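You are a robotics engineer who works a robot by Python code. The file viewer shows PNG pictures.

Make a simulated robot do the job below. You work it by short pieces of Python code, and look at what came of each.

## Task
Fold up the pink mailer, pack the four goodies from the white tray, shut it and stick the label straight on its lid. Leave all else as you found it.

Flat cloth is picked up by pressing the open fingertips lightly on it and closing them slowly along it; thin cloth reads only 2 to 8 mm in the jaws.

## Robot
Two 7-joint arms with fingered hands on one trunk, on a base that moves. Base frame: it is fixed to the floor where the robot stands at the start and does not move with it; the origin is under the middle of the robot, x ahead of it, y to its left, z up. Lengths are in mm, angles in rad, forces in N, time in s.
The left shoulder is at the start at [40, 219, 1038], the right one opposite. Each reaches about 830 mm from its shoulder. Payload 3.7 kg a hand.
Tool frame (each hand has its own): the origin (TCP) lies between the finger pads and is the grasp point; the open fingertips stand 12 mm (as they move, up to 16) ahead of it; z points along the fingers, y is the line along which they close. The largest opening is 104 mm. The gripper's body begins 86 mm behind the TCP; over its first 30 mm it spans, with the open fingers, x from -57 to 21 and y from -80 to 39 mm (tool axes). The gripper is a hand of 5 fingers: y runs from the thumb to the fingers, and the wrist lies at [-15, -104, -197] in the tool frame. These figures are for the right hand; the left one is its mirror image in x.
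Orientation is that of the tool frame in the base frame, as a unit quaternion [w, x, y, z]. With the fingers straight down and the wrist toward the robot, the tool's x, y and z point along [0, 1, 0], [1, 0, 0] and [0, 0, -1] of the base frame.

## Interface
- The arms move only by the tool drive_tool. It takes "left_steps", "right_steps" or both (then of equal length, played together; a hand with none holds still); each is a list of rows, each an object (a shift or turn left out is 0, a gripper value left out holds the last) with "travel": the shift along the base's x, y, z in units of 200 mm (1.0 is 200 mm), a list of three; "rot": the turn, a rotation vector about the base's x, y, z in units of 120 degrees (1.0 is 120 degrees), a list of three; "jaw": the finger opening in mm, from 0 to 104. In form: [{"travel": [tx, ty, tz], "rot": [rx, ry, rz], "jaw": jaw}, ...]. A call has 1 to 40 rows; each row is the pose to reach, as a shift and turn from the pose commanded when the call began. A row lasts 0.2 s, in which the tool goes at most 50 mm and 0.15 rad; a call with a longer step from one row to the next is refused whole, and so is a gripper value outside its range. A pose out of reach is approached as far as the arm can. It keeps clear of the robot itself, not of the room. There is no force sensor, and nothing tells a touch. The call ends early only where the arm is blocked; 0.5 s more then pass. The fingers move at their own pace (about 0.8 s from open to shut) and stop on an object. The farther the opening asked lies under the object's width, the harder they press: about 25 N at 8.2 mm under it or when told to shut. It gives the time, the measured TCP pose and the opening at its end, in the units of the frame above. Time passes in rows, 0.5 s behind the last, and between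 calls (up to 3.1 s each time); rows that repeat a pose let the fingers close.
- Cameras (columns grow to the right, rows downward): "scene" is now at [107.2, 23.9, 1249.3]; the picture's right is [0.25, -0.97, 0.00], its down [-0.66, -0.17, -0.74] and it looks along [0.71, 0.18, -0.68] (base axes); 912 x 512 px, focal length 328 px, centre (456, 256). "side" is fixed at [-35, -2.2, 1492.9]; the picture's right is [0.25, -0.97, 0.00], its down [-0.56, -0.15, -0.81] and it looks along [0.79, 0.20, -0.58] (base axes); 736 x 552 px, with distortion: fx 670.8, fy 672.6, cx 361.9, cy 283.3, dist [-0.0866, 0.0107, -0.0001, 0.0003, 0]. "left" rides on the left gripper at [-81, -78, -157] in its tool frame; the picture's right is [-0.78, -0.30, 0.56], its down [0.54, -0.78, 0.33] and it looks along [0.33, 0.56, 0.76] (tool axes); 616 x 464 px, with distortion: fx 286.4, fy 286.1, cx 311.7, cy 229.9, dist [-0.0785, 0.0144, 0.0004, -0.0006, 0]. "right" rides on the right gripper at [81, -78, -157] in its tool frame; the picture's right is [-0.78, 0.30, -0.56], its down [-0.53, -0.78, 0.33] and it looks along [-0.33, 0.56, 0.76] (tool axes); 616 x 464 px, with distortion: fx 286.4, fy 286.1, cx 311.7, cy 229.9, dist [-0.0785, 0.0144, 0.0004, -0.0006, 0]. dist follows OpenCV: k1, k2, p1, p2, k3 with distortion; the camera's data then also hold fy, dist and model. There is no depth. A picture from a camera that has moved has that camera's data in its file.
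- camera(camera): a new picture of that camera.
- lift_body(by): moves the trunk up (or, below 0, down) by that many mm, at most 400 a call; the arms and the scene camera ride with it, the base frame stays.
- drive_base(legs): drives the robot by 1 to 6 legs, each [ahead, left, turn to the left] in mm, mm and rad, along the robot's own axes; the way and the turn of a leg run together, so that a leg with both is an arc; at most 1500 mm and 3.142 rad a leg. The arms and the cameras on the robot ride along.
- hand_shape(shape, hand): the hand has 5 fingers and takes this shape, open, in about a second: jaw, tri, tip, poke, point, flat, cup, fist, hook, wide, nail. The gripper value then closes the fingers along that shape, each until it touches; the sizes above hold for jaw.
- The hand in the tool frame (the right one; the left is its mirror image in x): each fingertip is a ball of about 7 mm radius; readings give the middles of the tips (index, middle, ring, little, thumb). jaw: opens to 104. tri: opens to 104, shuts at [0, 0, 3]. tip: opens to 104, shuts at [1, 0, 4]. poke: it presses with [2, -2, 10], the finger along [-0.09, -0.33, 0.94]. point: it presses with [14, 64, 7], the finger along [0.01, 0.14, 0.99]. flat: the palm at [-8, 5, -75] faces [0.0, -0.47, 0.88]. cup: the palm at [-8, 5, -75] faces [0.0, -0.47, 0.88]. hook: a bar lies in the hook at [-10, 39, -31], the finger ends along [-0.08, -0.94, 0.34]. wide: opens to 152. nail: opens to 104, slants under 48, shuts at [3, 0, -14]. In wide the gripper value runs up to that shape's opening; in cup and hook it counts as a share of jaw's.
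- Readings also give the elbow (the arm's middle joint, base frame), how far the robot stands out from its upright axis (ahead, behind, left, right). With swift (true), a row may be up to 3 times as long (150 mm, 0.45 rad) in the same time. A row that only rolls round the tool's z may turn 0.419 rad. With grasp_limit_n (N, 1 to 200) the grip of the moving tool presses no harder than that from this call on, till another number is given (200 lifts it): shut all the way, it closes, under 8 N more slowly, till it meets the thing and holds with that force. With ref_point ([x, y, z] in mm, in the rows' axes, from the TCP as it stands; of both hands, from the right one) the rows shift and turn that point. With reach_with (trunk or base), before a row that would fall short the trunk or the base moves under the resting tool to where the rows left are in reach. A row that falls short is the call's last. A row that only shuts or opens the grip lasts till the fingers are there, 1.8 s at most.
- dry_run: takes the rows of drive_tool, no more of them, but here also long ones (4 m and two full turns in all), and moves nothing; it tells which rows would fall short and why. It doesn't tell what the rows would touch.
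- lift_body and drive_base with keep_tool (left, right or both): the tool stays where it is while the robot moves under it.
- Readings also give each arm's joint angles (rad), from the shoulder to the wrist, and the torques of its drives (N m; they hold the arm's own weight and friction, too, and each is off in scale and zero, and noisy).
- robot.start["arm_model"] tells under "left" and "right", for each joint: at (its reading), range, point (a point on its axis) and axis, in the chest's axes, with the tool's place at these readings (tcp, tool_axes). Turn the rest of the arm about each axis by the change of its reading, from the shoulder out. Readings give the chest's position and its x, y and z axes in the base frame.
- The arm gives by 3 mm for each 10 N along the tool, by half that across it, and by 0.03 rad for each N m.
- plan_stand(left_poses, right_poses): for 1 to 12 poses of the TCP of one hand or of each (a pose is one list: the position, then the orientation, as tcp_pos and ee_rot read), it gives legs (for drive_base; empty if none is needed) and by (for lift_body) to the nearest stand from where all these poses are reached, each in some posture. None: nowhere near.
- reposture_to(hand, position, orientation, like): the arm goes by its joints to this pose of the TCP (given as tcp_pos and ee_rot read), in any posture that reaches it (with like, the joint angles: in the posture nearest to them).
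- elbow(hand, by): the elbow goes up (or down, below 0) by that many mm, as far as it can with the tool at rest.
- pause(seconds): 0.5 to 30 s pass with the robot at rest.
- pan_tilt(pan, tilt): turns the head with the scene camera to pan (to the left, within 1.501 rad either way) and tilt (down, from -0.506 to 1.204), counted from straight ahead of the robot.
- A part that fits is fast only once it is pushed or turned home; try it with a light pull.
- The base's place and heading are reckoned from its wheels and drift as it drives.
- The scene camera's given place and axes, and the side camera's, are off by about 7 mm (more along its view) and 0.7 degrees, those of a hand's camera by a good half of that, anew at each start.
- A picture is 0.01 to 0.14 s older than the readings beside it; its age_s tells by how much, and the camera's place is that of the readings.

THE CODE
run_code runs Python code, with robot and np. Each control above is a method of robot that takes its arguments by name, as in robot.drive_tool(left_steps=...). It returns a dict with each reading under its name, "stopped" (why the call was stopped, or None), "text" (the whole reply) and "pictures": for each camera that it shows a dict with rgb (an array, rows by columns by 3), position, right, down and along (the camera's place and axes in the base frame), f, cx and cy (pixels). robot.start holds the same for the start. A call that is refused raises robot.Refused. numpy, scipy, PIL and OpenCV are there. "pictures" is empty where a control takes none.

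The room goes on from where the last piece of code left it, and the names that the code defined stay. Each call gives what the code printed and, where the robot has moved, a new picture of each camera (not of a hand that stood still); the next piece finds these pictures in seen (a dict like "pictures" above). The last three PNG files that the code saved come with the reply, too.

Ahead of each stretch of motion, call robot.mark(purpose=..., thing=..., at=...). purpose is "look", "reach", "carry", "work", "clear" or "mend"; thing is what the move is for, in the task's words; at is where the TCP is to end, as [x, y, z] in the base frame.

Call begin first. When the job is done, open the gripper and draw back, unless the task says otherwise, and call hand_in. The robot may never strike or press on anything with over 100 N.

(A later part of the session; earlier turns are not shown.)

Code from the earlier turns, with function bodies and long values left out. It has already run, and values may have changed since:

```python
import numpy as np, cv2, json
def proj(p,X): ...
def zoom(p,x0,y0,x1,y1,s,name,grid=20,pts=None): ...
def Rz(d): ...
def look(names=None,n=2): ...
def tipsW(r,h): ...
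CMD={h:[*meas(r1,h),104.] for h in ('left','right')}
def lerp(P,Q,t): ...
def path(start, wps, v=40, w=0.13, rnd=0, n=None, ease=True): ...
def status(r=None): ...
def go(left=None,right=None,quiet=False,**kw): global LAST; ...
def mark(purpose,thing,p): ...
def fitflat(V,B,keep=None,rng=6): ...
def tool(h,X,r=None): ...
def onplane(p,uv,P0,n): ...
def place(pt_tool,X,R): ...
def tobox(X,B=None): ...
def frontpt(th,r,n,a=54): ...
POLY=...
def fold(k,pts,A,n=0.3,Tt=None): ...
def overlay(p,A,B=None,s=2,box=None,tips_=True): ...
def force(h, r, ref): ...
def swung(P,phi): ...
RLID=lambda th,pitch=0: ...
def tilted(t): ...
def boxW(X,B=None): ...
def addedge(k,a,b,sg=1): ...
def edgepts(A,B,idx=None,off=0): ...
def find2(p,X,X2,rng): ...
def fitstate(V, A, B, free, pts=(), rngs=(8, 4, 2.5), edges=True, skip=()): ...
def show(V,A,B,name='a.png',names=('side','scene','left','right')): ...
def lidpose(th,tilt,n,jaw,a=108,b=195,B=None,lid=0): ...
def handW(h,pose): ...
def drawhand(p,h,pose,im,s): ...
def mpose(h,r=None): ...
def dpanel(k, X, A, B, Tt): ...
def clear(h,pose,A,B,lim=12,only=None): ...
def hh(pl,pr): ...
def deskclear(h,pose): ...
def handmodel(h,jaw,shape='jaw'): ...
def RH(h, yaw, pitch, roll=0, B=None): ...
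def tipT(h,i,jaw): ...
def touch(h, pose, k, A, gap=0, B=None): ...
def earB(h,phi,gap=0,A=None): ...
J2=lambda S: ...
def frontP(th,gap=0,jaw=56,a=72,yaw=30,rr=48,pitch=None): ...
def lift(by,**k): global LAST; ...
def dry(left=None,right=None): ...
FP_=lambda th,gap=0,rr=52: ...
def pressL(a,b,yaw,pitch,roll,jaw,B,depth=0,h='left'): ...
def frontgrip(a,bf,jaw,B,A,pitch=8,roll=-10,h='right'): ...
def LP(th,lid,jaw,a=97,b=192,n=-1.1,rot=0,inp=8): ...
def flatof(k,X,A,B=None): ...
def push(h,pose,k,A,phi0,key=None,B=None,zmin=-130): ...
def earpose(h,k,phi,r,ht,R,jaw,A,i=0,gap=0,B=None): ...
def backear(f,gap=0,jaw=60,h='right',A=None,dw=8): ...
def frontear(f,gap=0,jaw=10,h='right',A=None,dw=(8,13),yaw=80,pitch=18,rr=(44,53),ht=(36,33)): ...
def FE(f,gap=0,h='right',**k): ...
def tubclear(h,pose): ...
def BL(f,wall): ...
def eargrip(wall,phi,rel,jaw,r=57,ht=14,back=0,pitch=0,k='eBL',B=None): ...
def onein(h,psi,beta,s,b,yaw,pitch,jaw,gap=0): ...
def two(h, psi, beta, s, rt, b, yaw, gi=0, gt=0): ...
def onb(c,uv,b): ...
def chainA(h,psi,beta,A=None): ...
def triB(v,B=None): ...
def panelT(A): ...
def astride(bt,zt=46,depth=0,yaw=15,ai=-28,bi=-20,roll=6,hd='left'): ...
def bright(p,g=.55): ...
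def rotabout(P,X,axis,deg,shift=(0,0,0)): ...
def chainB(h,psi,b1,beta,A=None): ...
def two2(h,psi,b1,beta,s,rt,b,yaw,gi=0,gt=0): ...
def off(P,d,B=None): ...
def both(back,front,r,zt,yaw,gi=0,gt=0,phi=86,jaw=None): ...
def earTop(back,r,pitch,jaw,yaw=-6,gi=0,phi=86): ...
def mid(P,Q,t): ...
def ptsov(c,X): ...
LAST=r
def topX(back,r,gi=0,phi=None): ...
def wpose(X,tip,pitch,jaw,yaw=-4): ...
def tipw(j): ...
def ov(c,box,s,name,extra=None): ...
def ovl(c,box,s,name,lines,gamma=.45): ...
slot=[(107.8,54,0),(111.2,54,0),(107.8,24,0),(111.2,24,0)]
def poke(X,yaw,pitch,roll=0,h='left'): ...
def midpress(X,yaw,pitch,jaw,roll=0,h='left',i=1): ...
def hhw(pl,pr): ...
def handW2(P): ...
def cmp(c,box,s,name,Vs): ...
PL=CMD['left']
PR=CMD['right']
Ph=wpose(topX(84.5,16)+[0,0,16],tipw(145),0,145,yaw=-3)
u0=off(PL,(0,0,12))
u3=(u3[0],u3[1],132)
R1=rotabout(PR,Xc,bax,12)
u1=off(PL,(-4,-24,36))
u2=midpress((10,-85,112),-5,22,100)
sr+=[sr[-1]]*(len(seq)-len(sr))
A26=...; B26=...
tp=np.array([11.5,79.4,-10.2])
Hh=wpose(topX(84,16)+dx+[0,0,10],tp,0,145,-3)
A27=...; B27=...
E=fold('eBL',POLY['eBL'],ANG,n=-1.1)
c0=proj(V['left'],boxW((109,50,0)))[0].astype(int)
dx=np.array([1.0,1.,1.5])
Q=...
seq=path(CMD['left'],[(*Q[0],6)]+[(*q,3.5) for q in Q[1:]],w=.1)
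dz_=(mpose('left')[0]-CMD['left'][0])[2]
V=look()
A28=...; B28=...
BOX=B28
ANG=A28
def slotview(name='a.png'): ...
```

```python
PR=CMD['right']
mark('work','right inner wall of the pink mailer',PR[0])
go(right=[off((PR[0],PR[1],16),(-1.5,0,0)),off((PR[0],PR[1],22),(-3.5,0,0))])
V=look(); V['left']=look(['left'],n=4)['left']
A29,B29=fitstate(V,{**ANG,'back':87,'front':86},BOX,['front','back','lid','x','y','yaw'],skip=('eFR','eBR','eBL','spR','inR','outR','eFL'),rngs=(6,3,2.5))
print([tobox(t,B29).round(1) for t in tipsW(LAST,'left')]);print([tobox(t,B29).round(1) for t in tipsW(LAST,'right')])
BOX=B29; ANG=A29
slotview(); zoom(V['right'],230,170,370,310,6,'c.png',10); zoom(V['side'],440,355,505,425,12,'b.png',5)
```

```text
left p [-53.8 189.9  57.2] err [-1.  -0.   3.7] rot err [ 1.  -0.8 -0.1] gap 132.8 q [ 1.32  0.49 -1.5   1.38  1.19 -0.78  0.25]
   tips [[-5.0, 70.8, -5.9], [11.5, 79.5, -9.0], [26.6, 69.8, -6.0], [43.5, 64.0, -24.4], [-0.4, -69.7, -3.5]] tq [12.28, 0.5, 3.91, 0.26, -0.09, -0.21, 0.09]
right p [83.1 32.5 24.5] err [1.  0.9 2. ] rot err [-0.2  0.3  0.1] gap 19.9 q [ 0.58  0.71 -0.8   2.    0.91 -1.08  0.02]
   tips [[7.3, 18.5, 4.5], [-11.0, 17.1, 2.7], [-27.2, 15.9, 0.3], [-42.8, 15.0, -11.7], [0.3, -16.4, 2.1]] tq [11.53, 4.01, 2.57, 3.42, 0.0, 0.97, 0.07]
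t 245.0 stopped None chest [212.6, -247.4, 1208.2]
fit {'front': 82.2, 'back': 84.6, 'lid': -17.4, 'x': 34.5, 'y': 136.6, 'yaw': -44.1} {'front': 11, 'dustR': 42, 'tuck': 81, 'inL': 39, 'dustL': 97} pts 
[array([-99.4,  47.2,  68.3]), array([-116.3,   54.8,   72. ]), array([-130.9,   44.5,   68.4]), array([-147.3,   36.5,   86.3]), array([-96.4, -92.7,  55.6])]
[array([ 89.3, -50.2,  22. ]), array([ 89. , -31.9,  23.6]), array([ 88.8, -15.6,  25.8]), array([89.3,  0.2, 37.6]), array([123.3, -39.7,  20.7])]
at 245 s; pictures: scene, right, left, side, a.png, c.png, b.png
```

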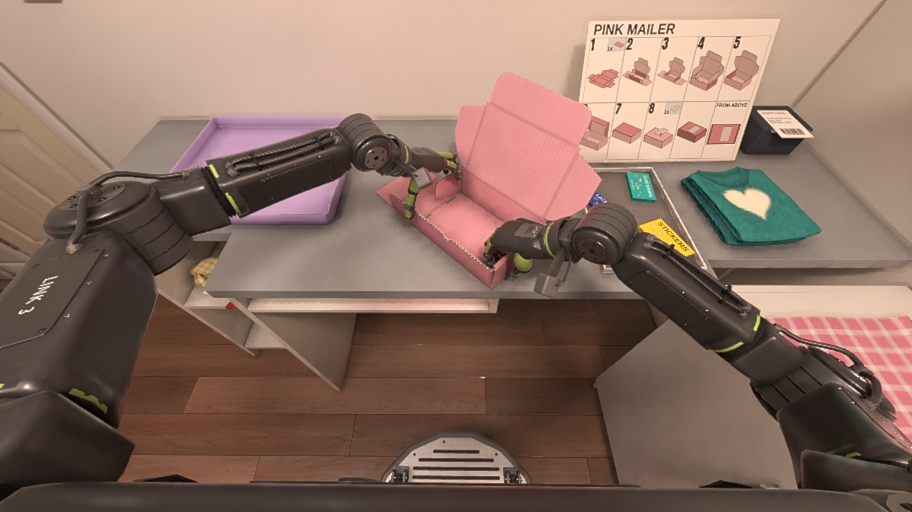

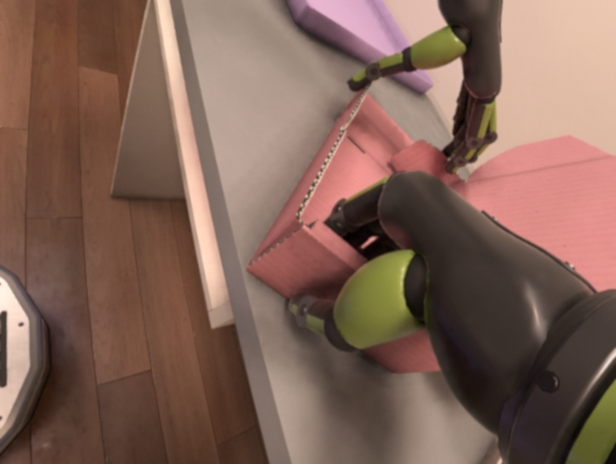

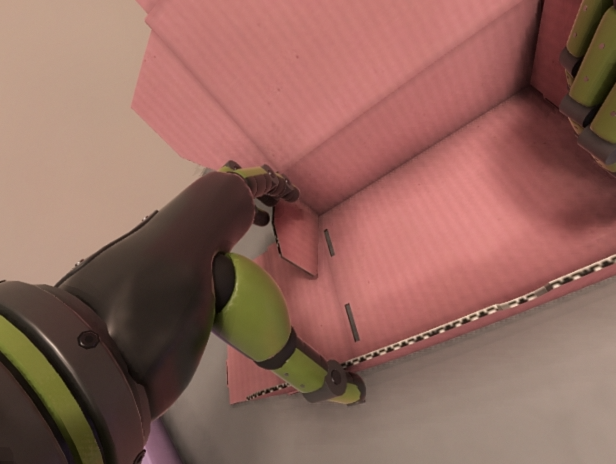

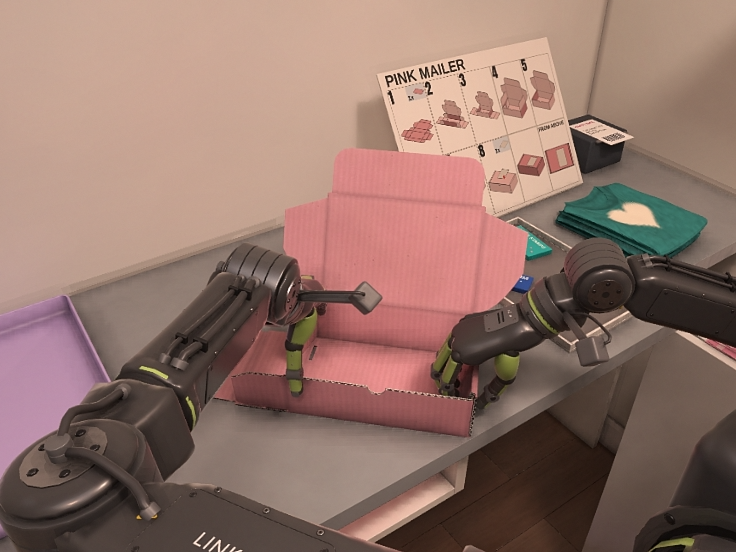

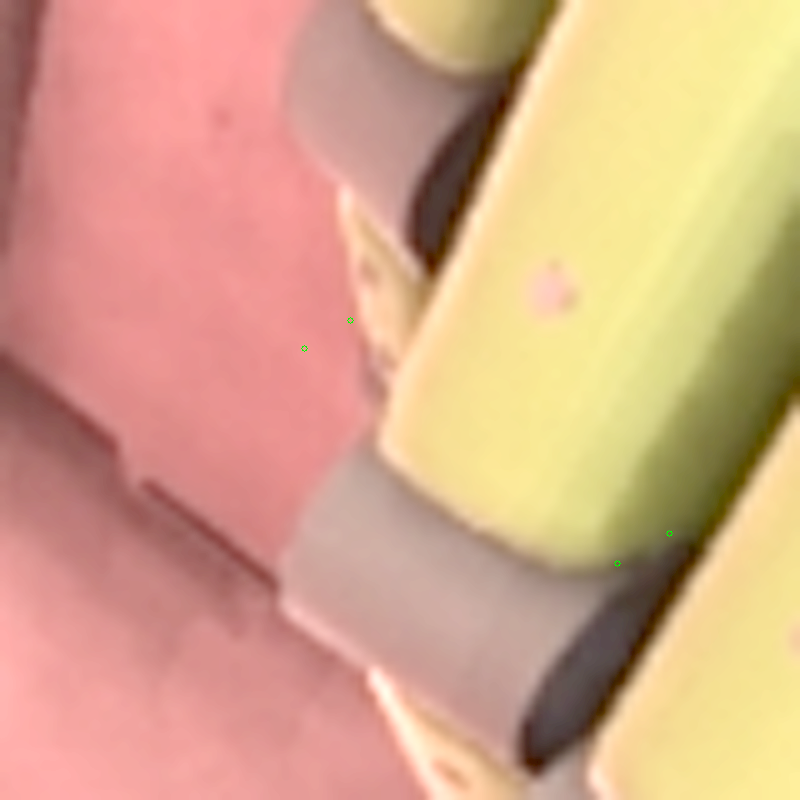

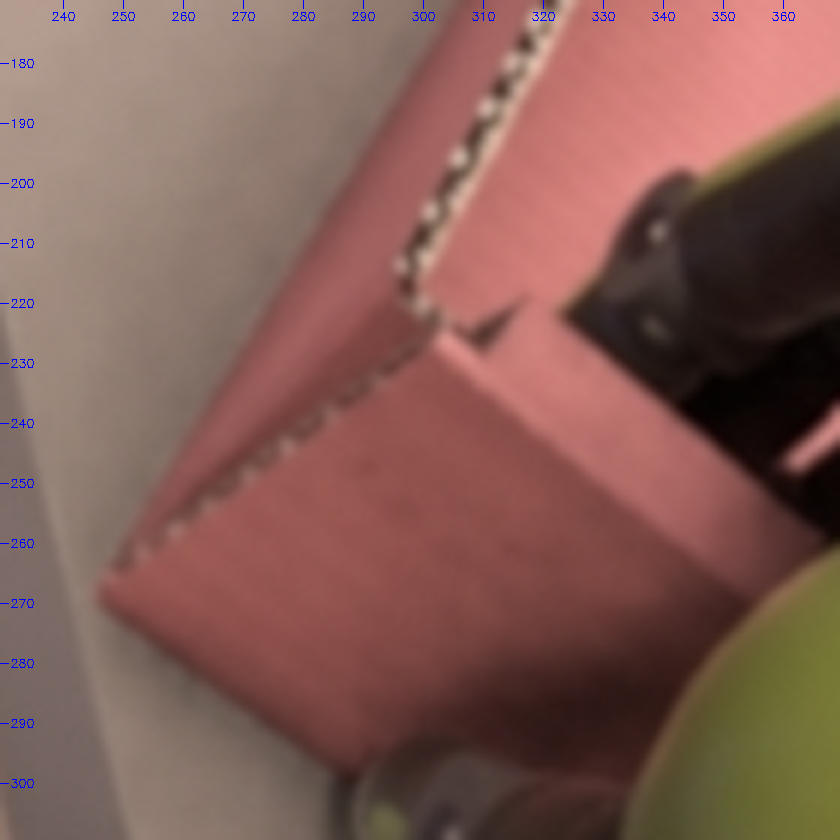

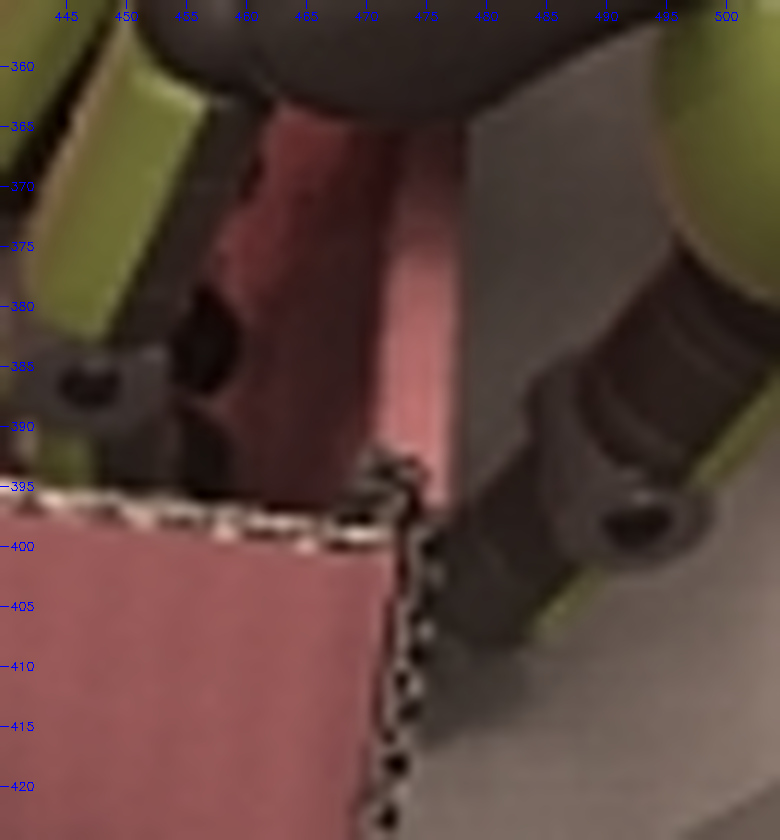

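```python
import inspect
V=look(['scene','side','left','right'],1)
print(status() if callable(status) else '')
print(BOX, ANG)
from PIL import Image
Image.fromarray(V['side']['rgb']).save('s.png')
Image.fromarray(V['left']['rgb']).save('l.png')
Image.fromarray(V['right']['rgb']).save('r.png')
```

```text
left p [-53.8 189.9  57.2] err [-1.  -0.   3.7] rot err [ 1.  -0.8 -0.1] gap 132.8 q [ 1.32  0.49 -1.5   1.38  1.19 -0.78  0.25]
   tips [[-5.0, 70.8, -5.9], [11.5, 79.5, -9.0], [26.6, 69.8, -6.0], [43.5, 64.0, -24.4], [-0.4, -69.7, -3.5]] tq [12.28, 0.5, 3.91, 0.26, -0.09, -0.21, 0.09]
right p [83.1 32.5 24.5] err [1.  0.9 2. ] rot err [-0.2  0.3  0.1] gap 19.9 q [ 0.58  0.71 -0.8   2.    0.91 -1.08  0.02]
   tips [[7.3, 18.5, 4.5], [-11.0, 17.1, 2.7], [-27.2, 15.9, 0.3], [-42.8, 15.0, -11.7], [0.3, -16.4, 2.1]] tq [11.53, 4.01, 2.57, 3.42, 0.0, 0.97, 0.07]
t 245.0 stopped None chest [212.6, -247.4, 1208.2]
None
[array([ 34.49952905, 136.61960961,   0.        ]), -44.05218891105933, 0.0] {'back': 84.62270763061187, 'lid': -17.398661272483864, 'front': 82.18002211735332, 'eBR': 92, 'eFR': 92, 'eBL': 85, 'outR': 90, 'inR': 180, 'dR': -25.0, 'eFL': 0}
at 245 s; pictures: s.png, l.png, r.png
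```

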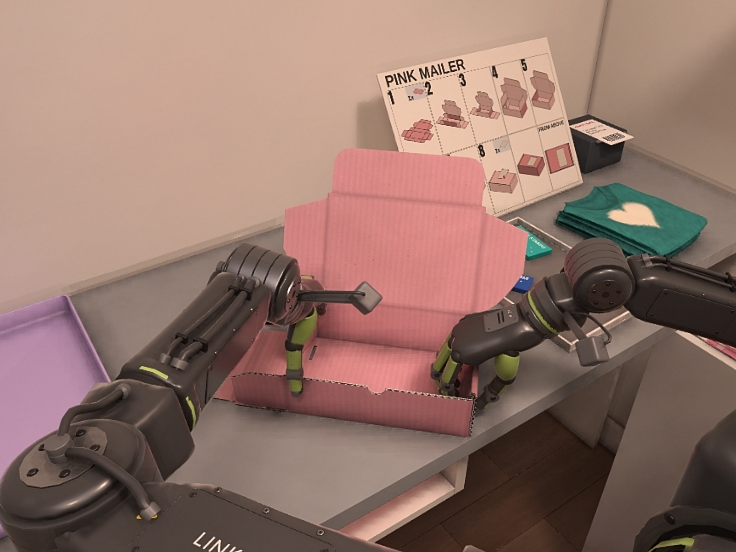

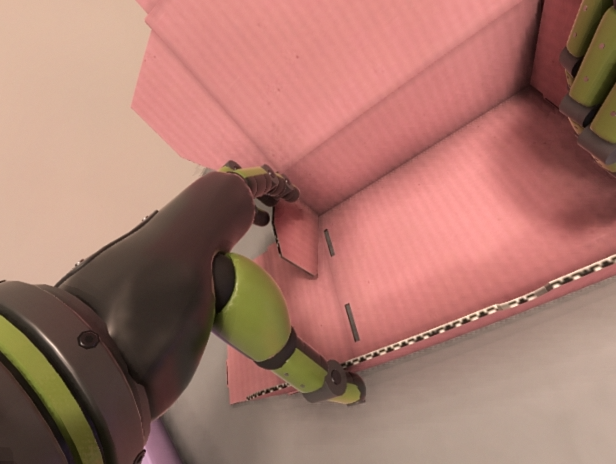

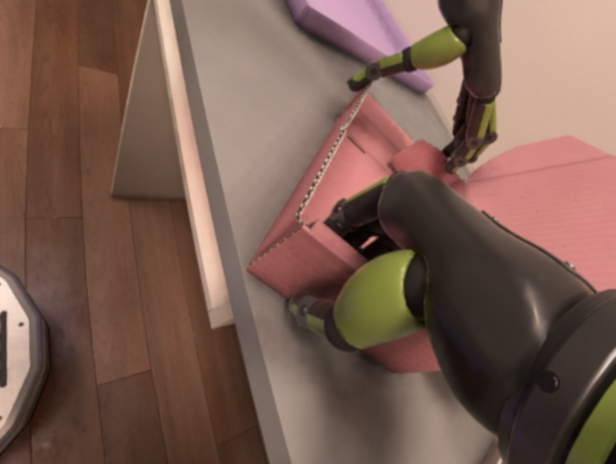

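```python
print(LAST['text'])
print(LAST.keys())
V=look(['scene','side','left','right'],4)
A_,B_=fitstate(V,ANG,BOX,['front','back','lid','x','y','yaw'],skip=('eFR','eBR','eBL','spR','inR','outR','eFL'))
zoom(V['side'],400,310,540,450,7,'a.png')
zoom(V['left'],480,0,616,200,5,'b.png')
zoom(V['right'],230,160,430,360,5,'c.png')
```

```text
t: 245.0
left_tcp_pos: [577.9, 229.1, 920.2]
left_ee_rot: [0.024, 0.662, 0.749, 0.028]
left_finger_gap: 132.8
left_shape: wide
left_fingertips: [[-5.0, 70.8, -5.9], [11.5, 79.5, -9.0], [26.6, 69.8, -6.0], [43.5, 64.0, -24.4], [-0.4, -69.7, -3.5]]
left_joint angles: [1.321, 0.492, -1.499, 1.381, 1.194, -0.778, 0.253]
left_joint torques: [12.28, 0.5, 3.91, 0.26, -0.09, -0.21, 0.09]
left_elbow: [163.2, 223.3, 1140.3]
right_tcp_pos: [574.3, 20.5, 887.5]
right_ee_rot: [-0.006, -0.085, 0.995, 0.053]
right_finger_gap: 19.9
right_shape: jaw
right_fingertips: [[7.3, 18.5, 4.5], [-11.0, 17.1, 2.7], [-27.2, 15.9, 0.3], [-42.8, 15.0, -11.7], [0.3, -16.4, 2.1]]
right_joint angles: [0.585, 0.707, -0.801, 2.005, 0.913, -1.082, 0.021]
right_joint torques: [11.53, 4.01, 2.57, 3.42, 0.0, 0.97, 0.07]
right_elbow: [647.8, -385.7, 1007.8]
right joints allow a turn about the tool's z of: [1.571, -3.316]
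trunk travel left (down, up): [-445.0, 26.0]
robot x, y, heading: [212.8, -250.3, 0.84]
stands out: [687.0, 309.0, 420.0, 491.0]
chest position: [212.6, -247.4, 1208.2]
chest axes: [[0.6696, 0.7427, -0.0018], [-0.7427, 0.6696, 0.0001], [0.0013, 0.0013, 1.0]]
head pan, tilt: [0.002, 0.948]
dict_keys(['stopped', 'text', 't', 'left_tcp_pos', 'left_ee_rot', 'left_finger_gap', 'left_shape', 'left_fingertips', 'left_joint angles', 'left_joint torques', 'left_elbow', 'right_tcp_pos', 'right_ee_rot', 'right_finger_gap', 'right_shape', 'right_fingertips', 'right_joint angles', 'right_joint torques', 'right_elbow', "right joints allow a turn about the tool's z of", 'trunk travel left (down, up)', 'robot x, y, heading', 'stands out', 'chest position', 'chest axes', 'head pan, tilt', 'pictures'])
fit {'front': 82.1, 'back': 84.8, 'lid': -17.9, 'x': 34.5, 'y': 136.6, 'yaw': -44.0} {'front': 8, 'dustR': 42, 'tuck': 81, 'inL': 39, 'dustL': 100} pts
at 245 s; pictures: a.png, b.png, c.png
```

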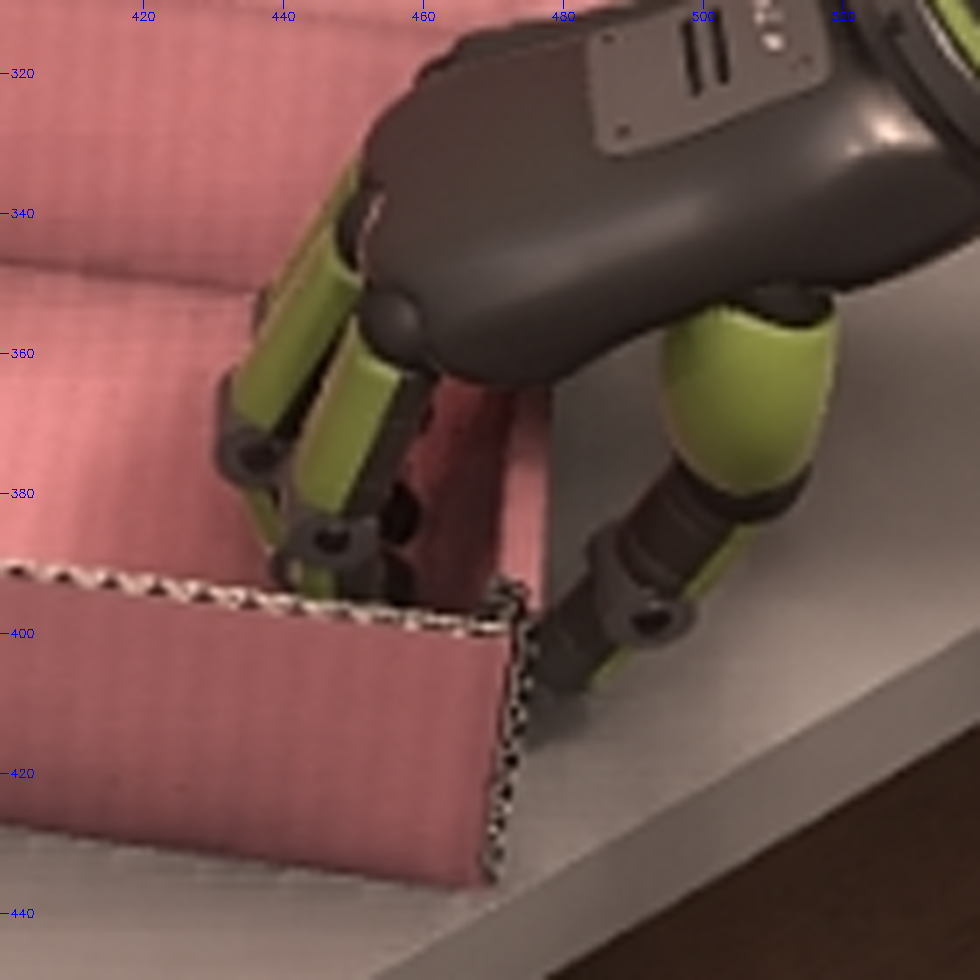

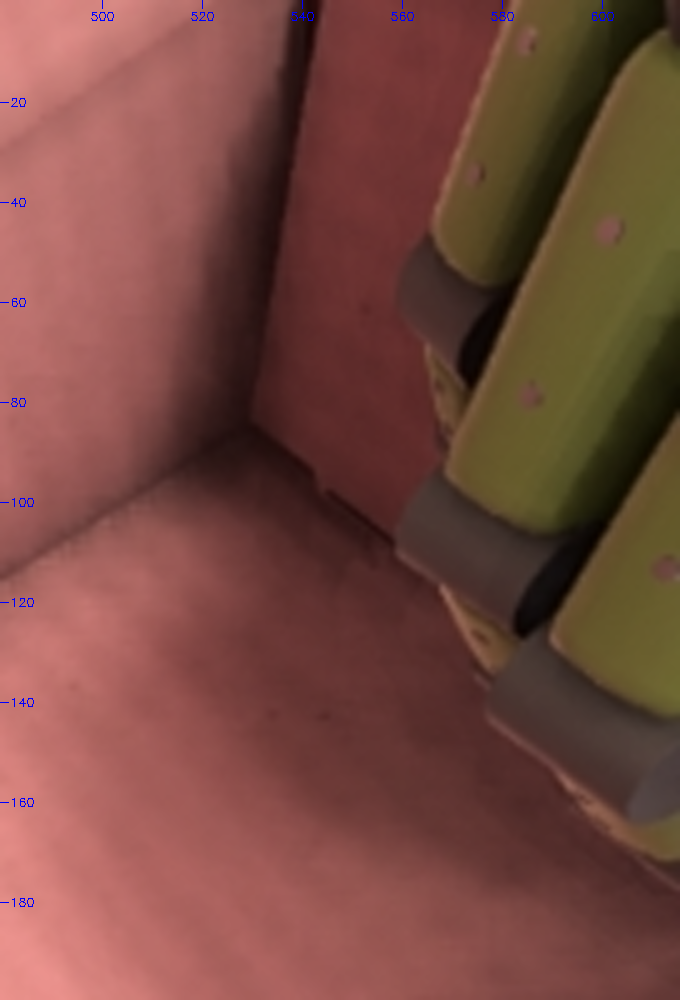

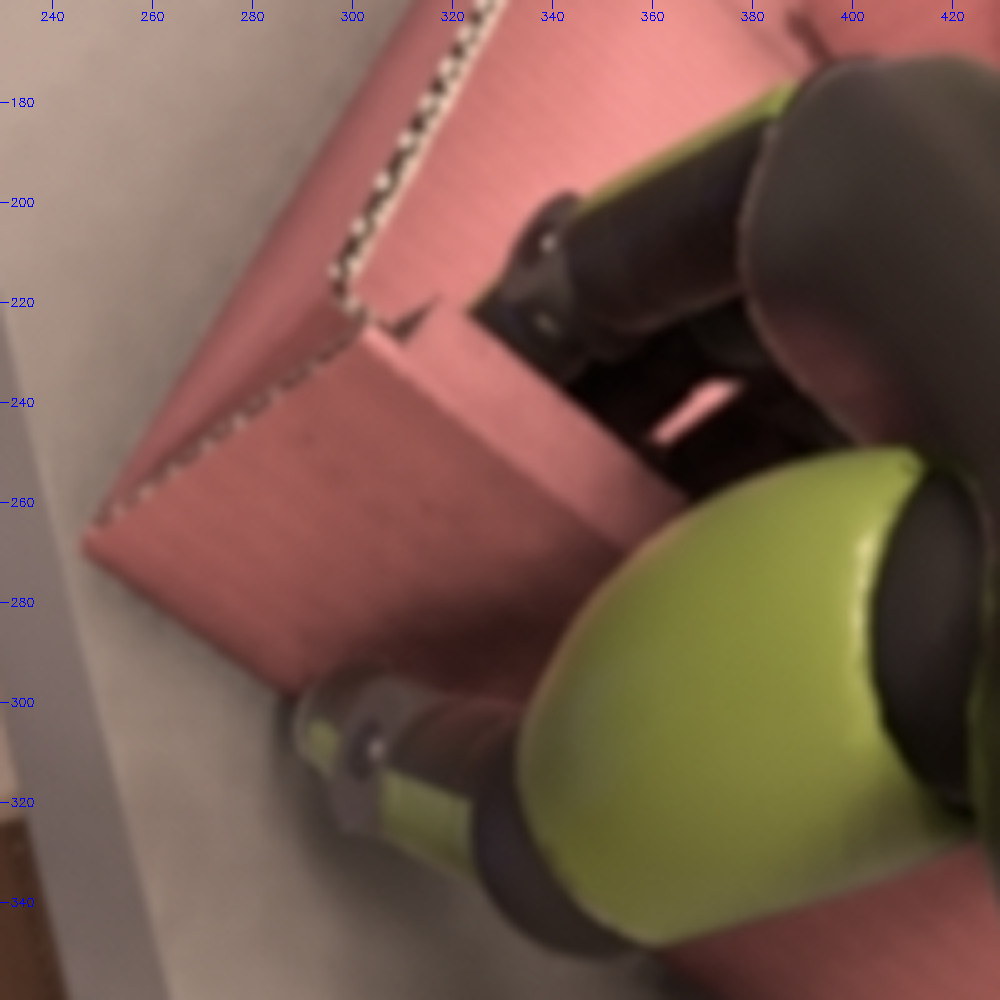

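```python
P=CMD['left']
mark('work','pink mailer: hold front and back walls upright',P[0])
seq=[(P[0],P[1],j) for j in (124,121,118,118,118,118)]
r=go(left=seq)
print(tobox(tipsW(LAST,'left')).round(1))
V=look(['scene','side','left','right'],3)
A_,B_=fitstate(V,ANG,BOX,['front','back','lid','x','y','yaw'],skip=('eFR','eBR','eBL','spR','inR','outR','eFL'))
zoom(V['left'],480,0,616,200,5,'b.png')
zoom(V['right'],230,160,430,360,5,'c.png')
```

```text
left p [-52.6 188.5  59.8] err [ 0.2 -1.5  6.3] rot err [ 1.4 -1.  -0.2] gap 110.2 q [ 1.32  0.5  -1.5   1.39  1.19 -0.78  0.26]
   tips [[-6.1, 55.0, 2.1], [10.9, 72.8, -3.9], [26.9, 63.9, -2.4], [43.0, 60.9, -22.2], [0.0, -50.5, 1.8]] tq [11.1, -0.55, 3.14, 0.04, -0.21, -0.1, 0.17]
right p [83.2 32.2 24.4] err [1.2 0.6 1.9] rot err [ 0.   0.1 -0.1] gap 22.0 q [ 0.58  0.71 -0.8   2.    0.92 -1.08  0.02]
   tips [[7.3, 18.5, 4.5], [-11.0, 17.1, 2.7], [-27.2, 15.9, 0.3], [-42.8, 15.0, -11.7], [0.2, -16.1, 3.3]] tq [12.06, 3.6, 2.62, 3.1, 0.22, 0.91, 0.0]
t 246.7 stopped None chest [212.0, -247.2, 1209.9]
[[ -95.5   31.9   62.2]
 [-113.4   48.2   69.7]
 [-128.9   38.6   67.5]
 [-144.6   33.2   87.1]
 [ -96.   -73.4   53.8]]
fit {'front': 89.5, 'back': 91.4, 'lid': -16.6, 'x': 37.6, 'y': 138.6, 'yaw': -45.8} {'front': 29, 'dustR': 34, 'tuck': 82, 'inL': 58, 'dustL': 104} pts
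at 247 s; pictures: scene, left, side, b.png, c.png
```

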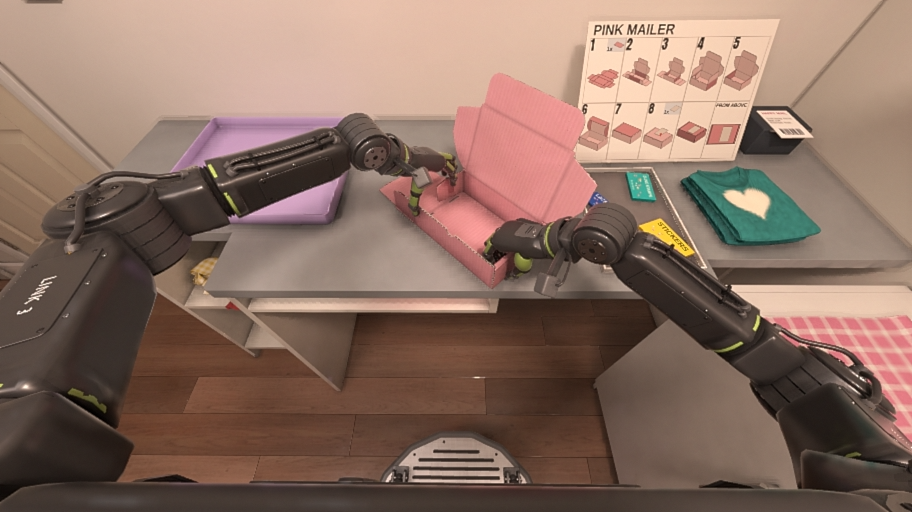

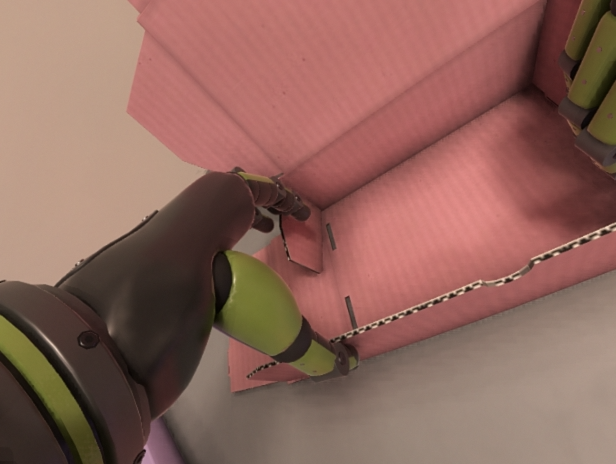

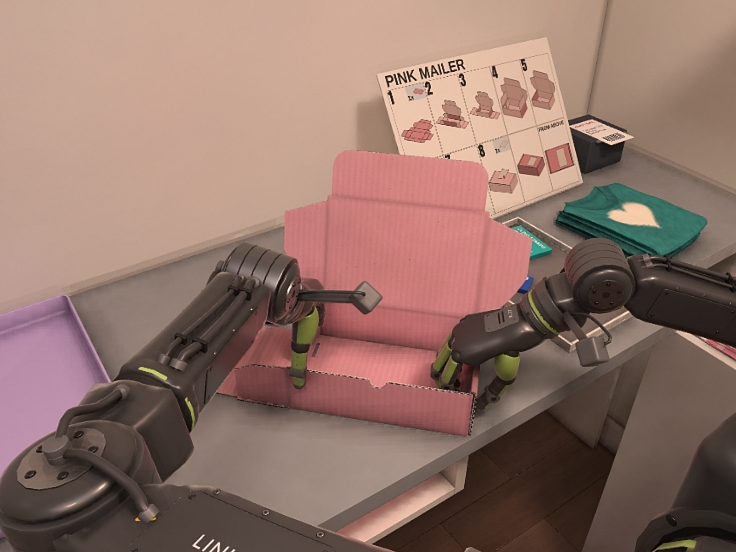

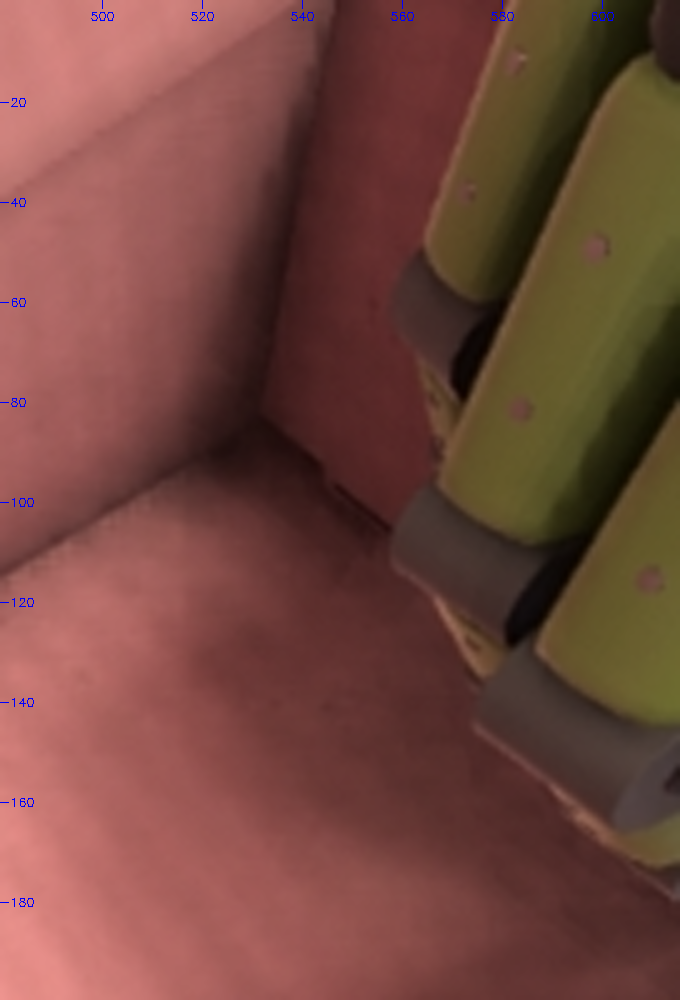

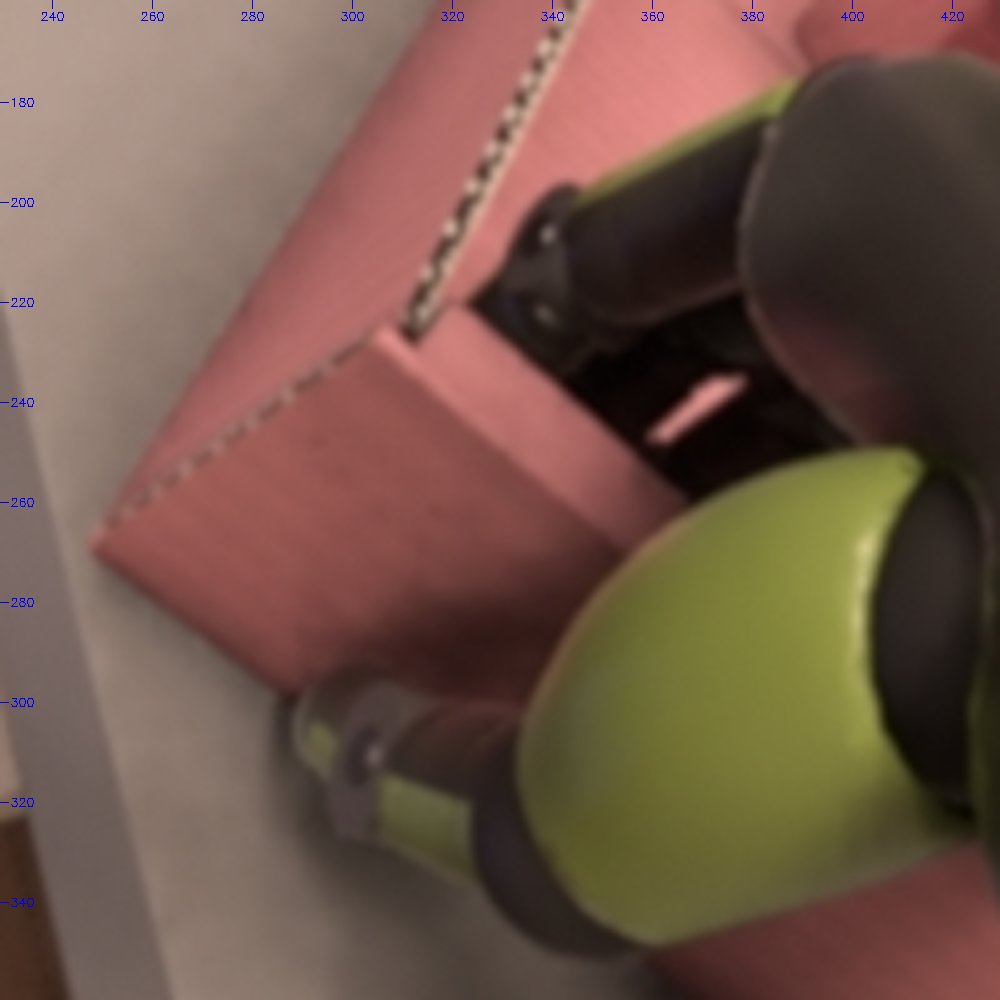

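```python
ANG.update(A_); BOX[:]=B_
print(BOX)
print(tobox(tipsW(LAST,'right')).round(1))
print(tobox(tipsW(LAST,'left')).round(1))
P=CMD['right']; print(tobox(P[0]), P[2], (Rz(BOX[1]).T@P[1]).round(3))
for j in (22,16,12,9,6): print(j,[tobox(P[0]+P[1]@tipT('right',i,j)).round(1).ravel() for i in (0,1,2,4)])
slotview('a.png')
```

```text
[array([ 37.62750501, 138.64696108,   0.        ]), -45.75893599067884, 0.0]
[[ 90.3 -51.3  21.9]
 [ 89.5 -32.9  23.5]
 [ 88.8 -16.7  25.8]
 [ 89.   -0.9  37.7]
 [123.6 -39.8  19.4]]
[[ -97.1   25.4   62.2]
 [-115.5   41.2   69.7]
 [-130.7   31.1   67.5]
 [-146.3   25.2   87.1]
 [ -94.5  -79.9   53.8]]
[107.63308296 -42.8168887   22.46922975] 22 [[ 0.13  -0.986 -0.104]
 [-0.991 -0.13  -0.011]
 [-0.002  0.105 -0.995]]
22 [array([ 90.2, -51.1,  20.4]), array([ 88. , -34.3,  20.4]), array([ 86.4, -18.4,  24.4]), array([125.1, -40.5,  17.6])]
16 [array([ 93.2, -50.8,  20. ]), array([ 91. , -33.9,  20.1]), array([ 89.3, -18. ,  24.1]), array([122.1, -40.9,  17.9])]
12 [array([ 95.2, -50.5,  19.8]), array([ 93. , -33.6,  19.9]), array([ 91.3, -17.7,  23.9]), array([120.1, -41.2,  18.1])]
9 [array([ 96.7, -50.3,  19.7]), array([ 94.4, -33.4,  19.7]), array([ 92.8, -17.5,  23.7]), array([118.7, -41.4,  18.3])]
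6 [array([ 98.1, -50.1,  19.5]), array([ 95.9, -33.3,  19.6]), array([ 94.3, -17.3,  23.6]), array([117.2, -41.6,  18.4])]
at 247 s; pictures: a.png
```

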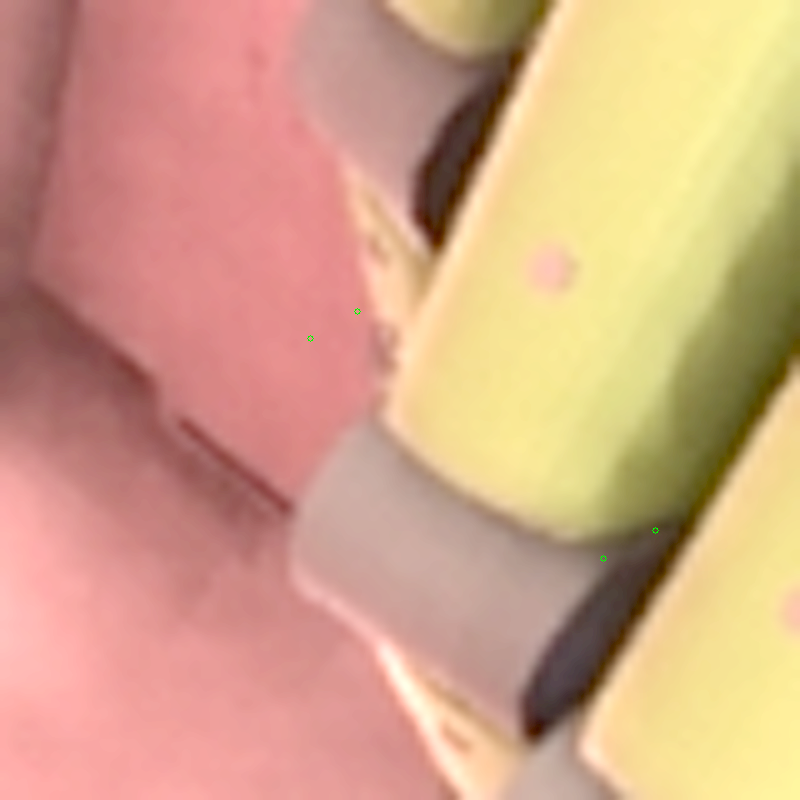

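```python
P=CMD['right']
Q=off((P[0],P[1],7),(6,0,-2.5))
mark('work','pink mailer: press right inner wall into its slots',Q[0])
seq=[lerp(P,Q,s) for s in (.2,.4,.6,.8,1)]+[(Q[0],Q[1],0)]*3
r=go(right=seq,grasp_limit_n=7.5)
print(tobox(tipsW(LAST,'right')).round(1))
print(tobox(tipsW(LAST,'left')).round(1))
V=look(['scene','side','left','right'],4)
A_,B_=fitstate(V,ANG,BOX,['front','back','lid','x','y','yaw'],skip=('eFR','eBR','eBL','spR','inR','outR','eFL'))
slotview('a.png')
zoom(V['right'],230,160,430,360,5,'c.png')
```

```text
left p [-51.4 190.8  63.3] err [1.4 0.8 9.8] rot err [ 1.8 -1.3 -0.3] gap 102.6 q [ 1.32  0.5  -1.49  1.39  1.19 -0.77  0.26]
   tips [[-6.2, 55.0, 4.1], [11.4, 68.4, 0.0], [28.0, 49.2, 0.0], [43.5, 50.0, -15.9], [-0.3, -57.6, 2.4]] tq [8.39, 0.49, 0.65, -0.87, 0.14, -1.63, -0.03]
right p [89.7 27.3 22.2] err [ 3.4 -0.1  2.2] rot err [ 0.   0.1 -0.1] gap 12.0 q [ 0.57  0.72 -0.8   2.01  0.92 -1.07  0.02]
   tips [[5.8, 14.0, 3.1], [-11.4, 13.4, 2.5], [-27.5, 10.9, -0.5], [-42.2, 12.4, -12.0], [-0.3, -7.3, 1.9]] tq [12.41, 4.14, 2.49, 2.92, 0.0, 0.89, 0.02]
t 248.9 stopped None chest [212.4, -247.7, 1210.0]
[[102.7 -48.   20.6]
 [101.1 -30.9  21.1]
 [101.8 -14.5  23.9]
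 [ 99.7  -0.   35.5]
 [123.  -39.2  19.5]]
[[ -97.8   28.1   64.2]
 [-116.3   39.6   69.5]
 [-131.3   19.2   67.8]
 [-146.7   17.3   83.8]
 [ -94.5  -84.3   55.7]]
fit {'front': 89.5, 'back': 91.5, 'lid': -17.2, 'x': 37.5, 'y': 138.7, 'yaw': -45.6} {'front': 27, 'dustR': 38, 'tuck': 83, 'inL': 58, 'dustL': 99} pts
at 249 s; pictures: scene, right, left, side, a.png, c.png
```

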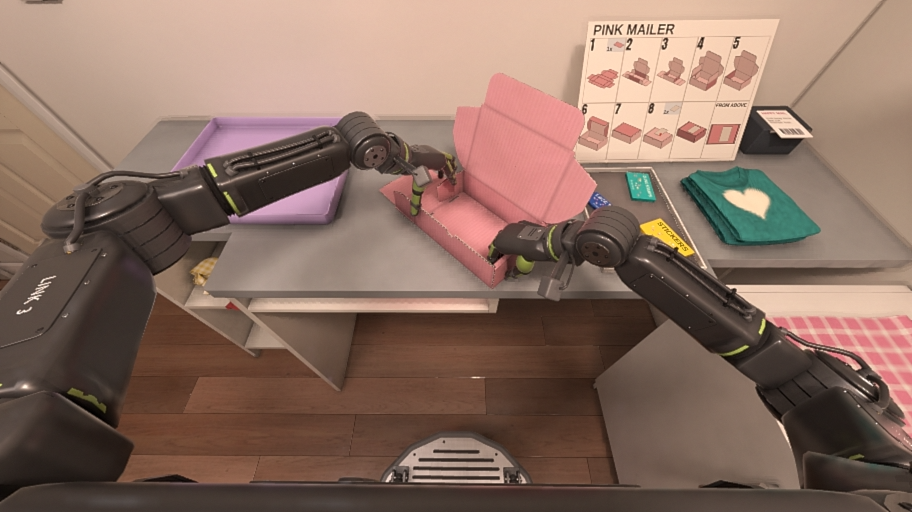

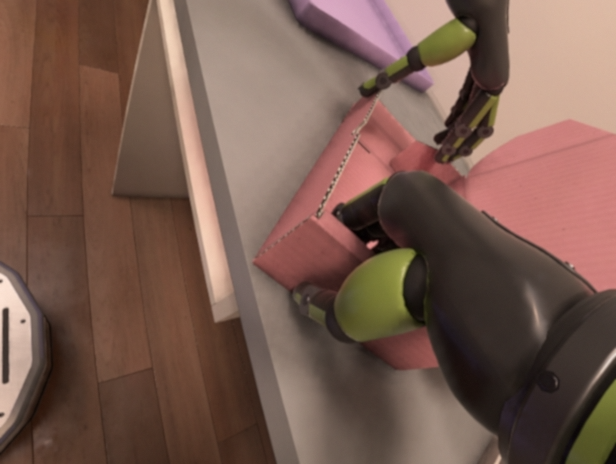

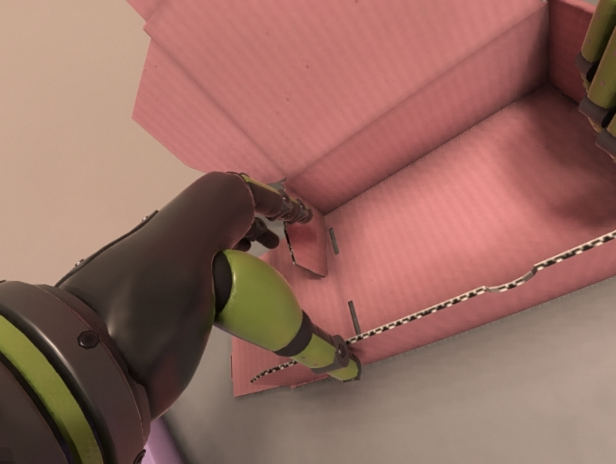

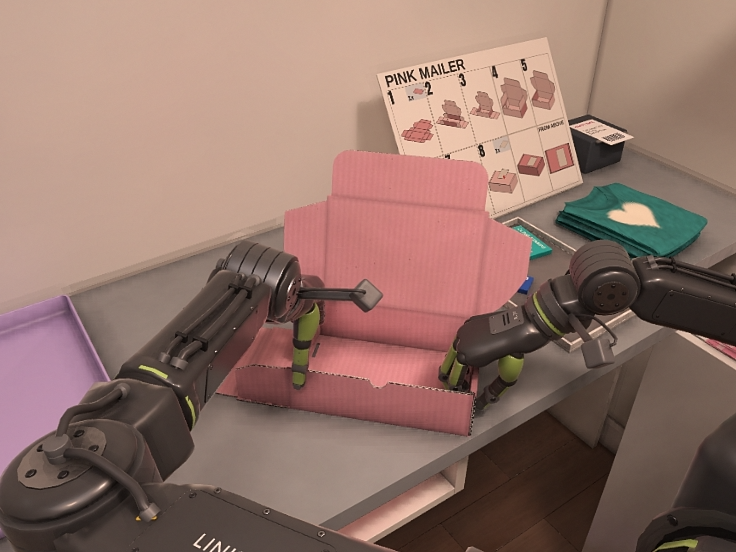

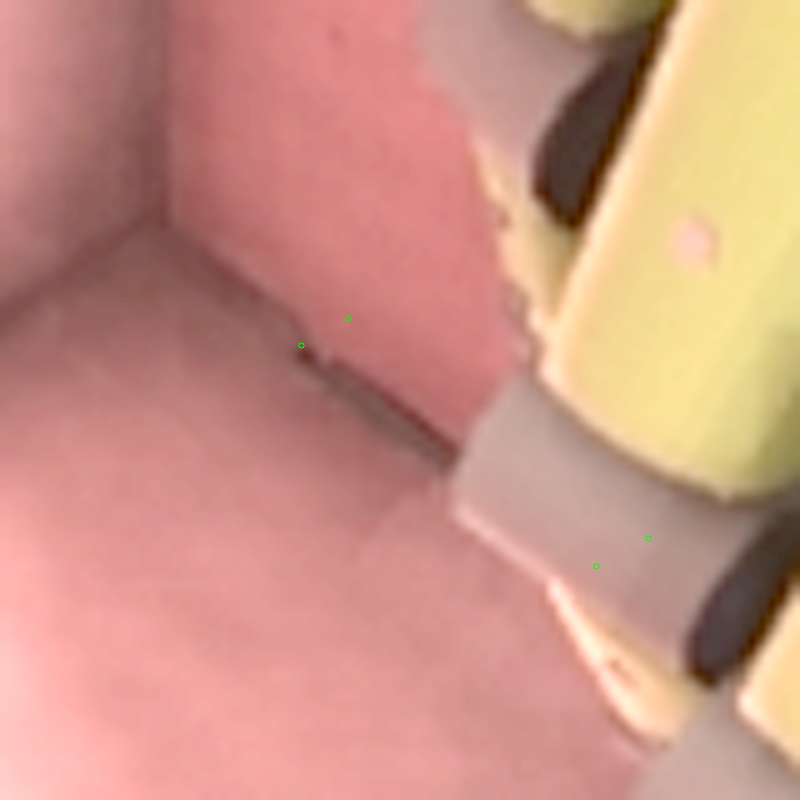

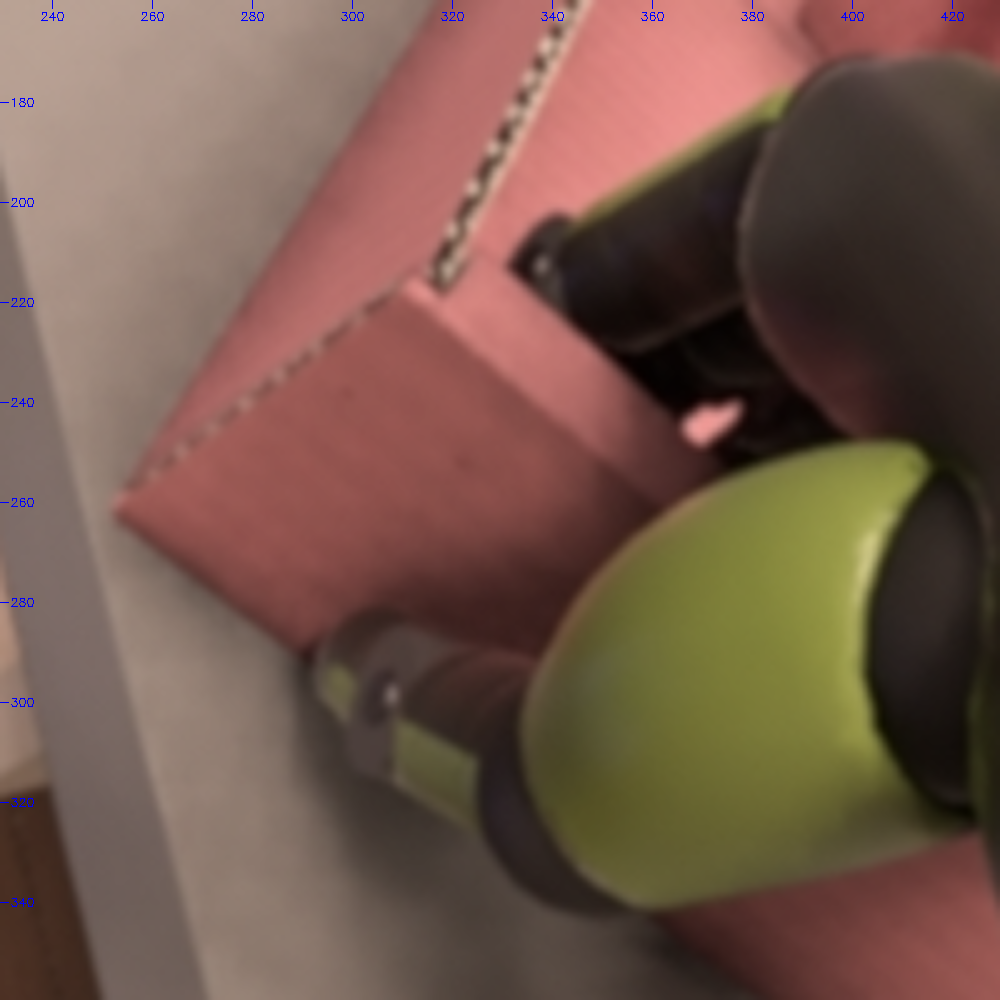

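```python
ANG.update(A_); BOX[:]=B_
V0=V
P=CMD['right']
Q=off(P,(-1,0,-6))
mark('work','pink mailer: press right inner wall down into its slots',Q[0])
seq=[lerp(P,Q,s) for s in (.33,.66,1)]
r=go(right=seq,grasp_limit_n=14)
print(tobox(tipsW(LAST,'right')).round(1))
print(tobox(tipsW(LAST,'left')).round(1))
V=look(['scene','side','left','right'],4)
A_,B_=fitstate(V,ANG,BOX,['front','back','lid','x','y','yaw'],skip=('eFR','eBR','eBL','spR','inR','outR','eFL'))
slotview('a.png')
zoom(V['right'],230,160,430,360,5,'c.png')
```

```text
left p [-51.3 190.2  63.7] err [ 1.5  0.2 10.2] rot err [ 1.8 -1.3 -0.3] gap 101.6 q [ 1.32  0.49 -1.49  1.38  1.19 -0.77  0.25]
   tips [[-6.2, 55.0, 4.1], [11.9, 68.4, 0.3], [28.0, 49.2, 0.0], [43.5, 50.0, -15.9], [1.3, -56.9, 1.9]] tq [8.12, 0.94, 0.82, -0.15, 0.14, -1.52, 0.11]
right p [88.8 28.  21.6] err [ 3.2 -0.1  7.6] rot err [0.2 0.3 0. ] gap 9.8 q [ 0.57  0.72 -0.8   2.01  0.92 -1.06  0.01]
   tips [[6.3, 12.1, 3.1], [-10.4, 10.6, 2.5], [-27.4, 9.4, -0.6], [-42.1, 10.2, -12.0], [0.3, -7.6, 2.1]] tq [9.24, 3.27, 1.48, 1.86, -0.47, 0.68, 0.01]
t 250.0 stopped None chest [211.4, -250.7, 1208.2]
[[103.6 -48.7  19.8]
 [103.  -31.9  20.3]
 [102.3 -14.8  23.3]
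 [100.9  -0.2  34.7]
 [122.3 -40.2  18.7]]
[[ -97.1   27.9   64.6]
 [-116.1   39.5   69.6]
 [-130.7   19.1   68.2]
 [-146.    17.2   84.2]
 [ -95.8  -83.9   56.7]]
fit {'front': 89.4, 'back': 92.1, 'lid': -18.2, 'x': 37.7, 'y': 138.5, 'yaw': -45.5} {'front': 28, 'dustR': 40, 'tuck': 82, 'inL': 58, 'dustL': 98} pts
at 250 s; pictures: scene, side, a.png, c.png
```

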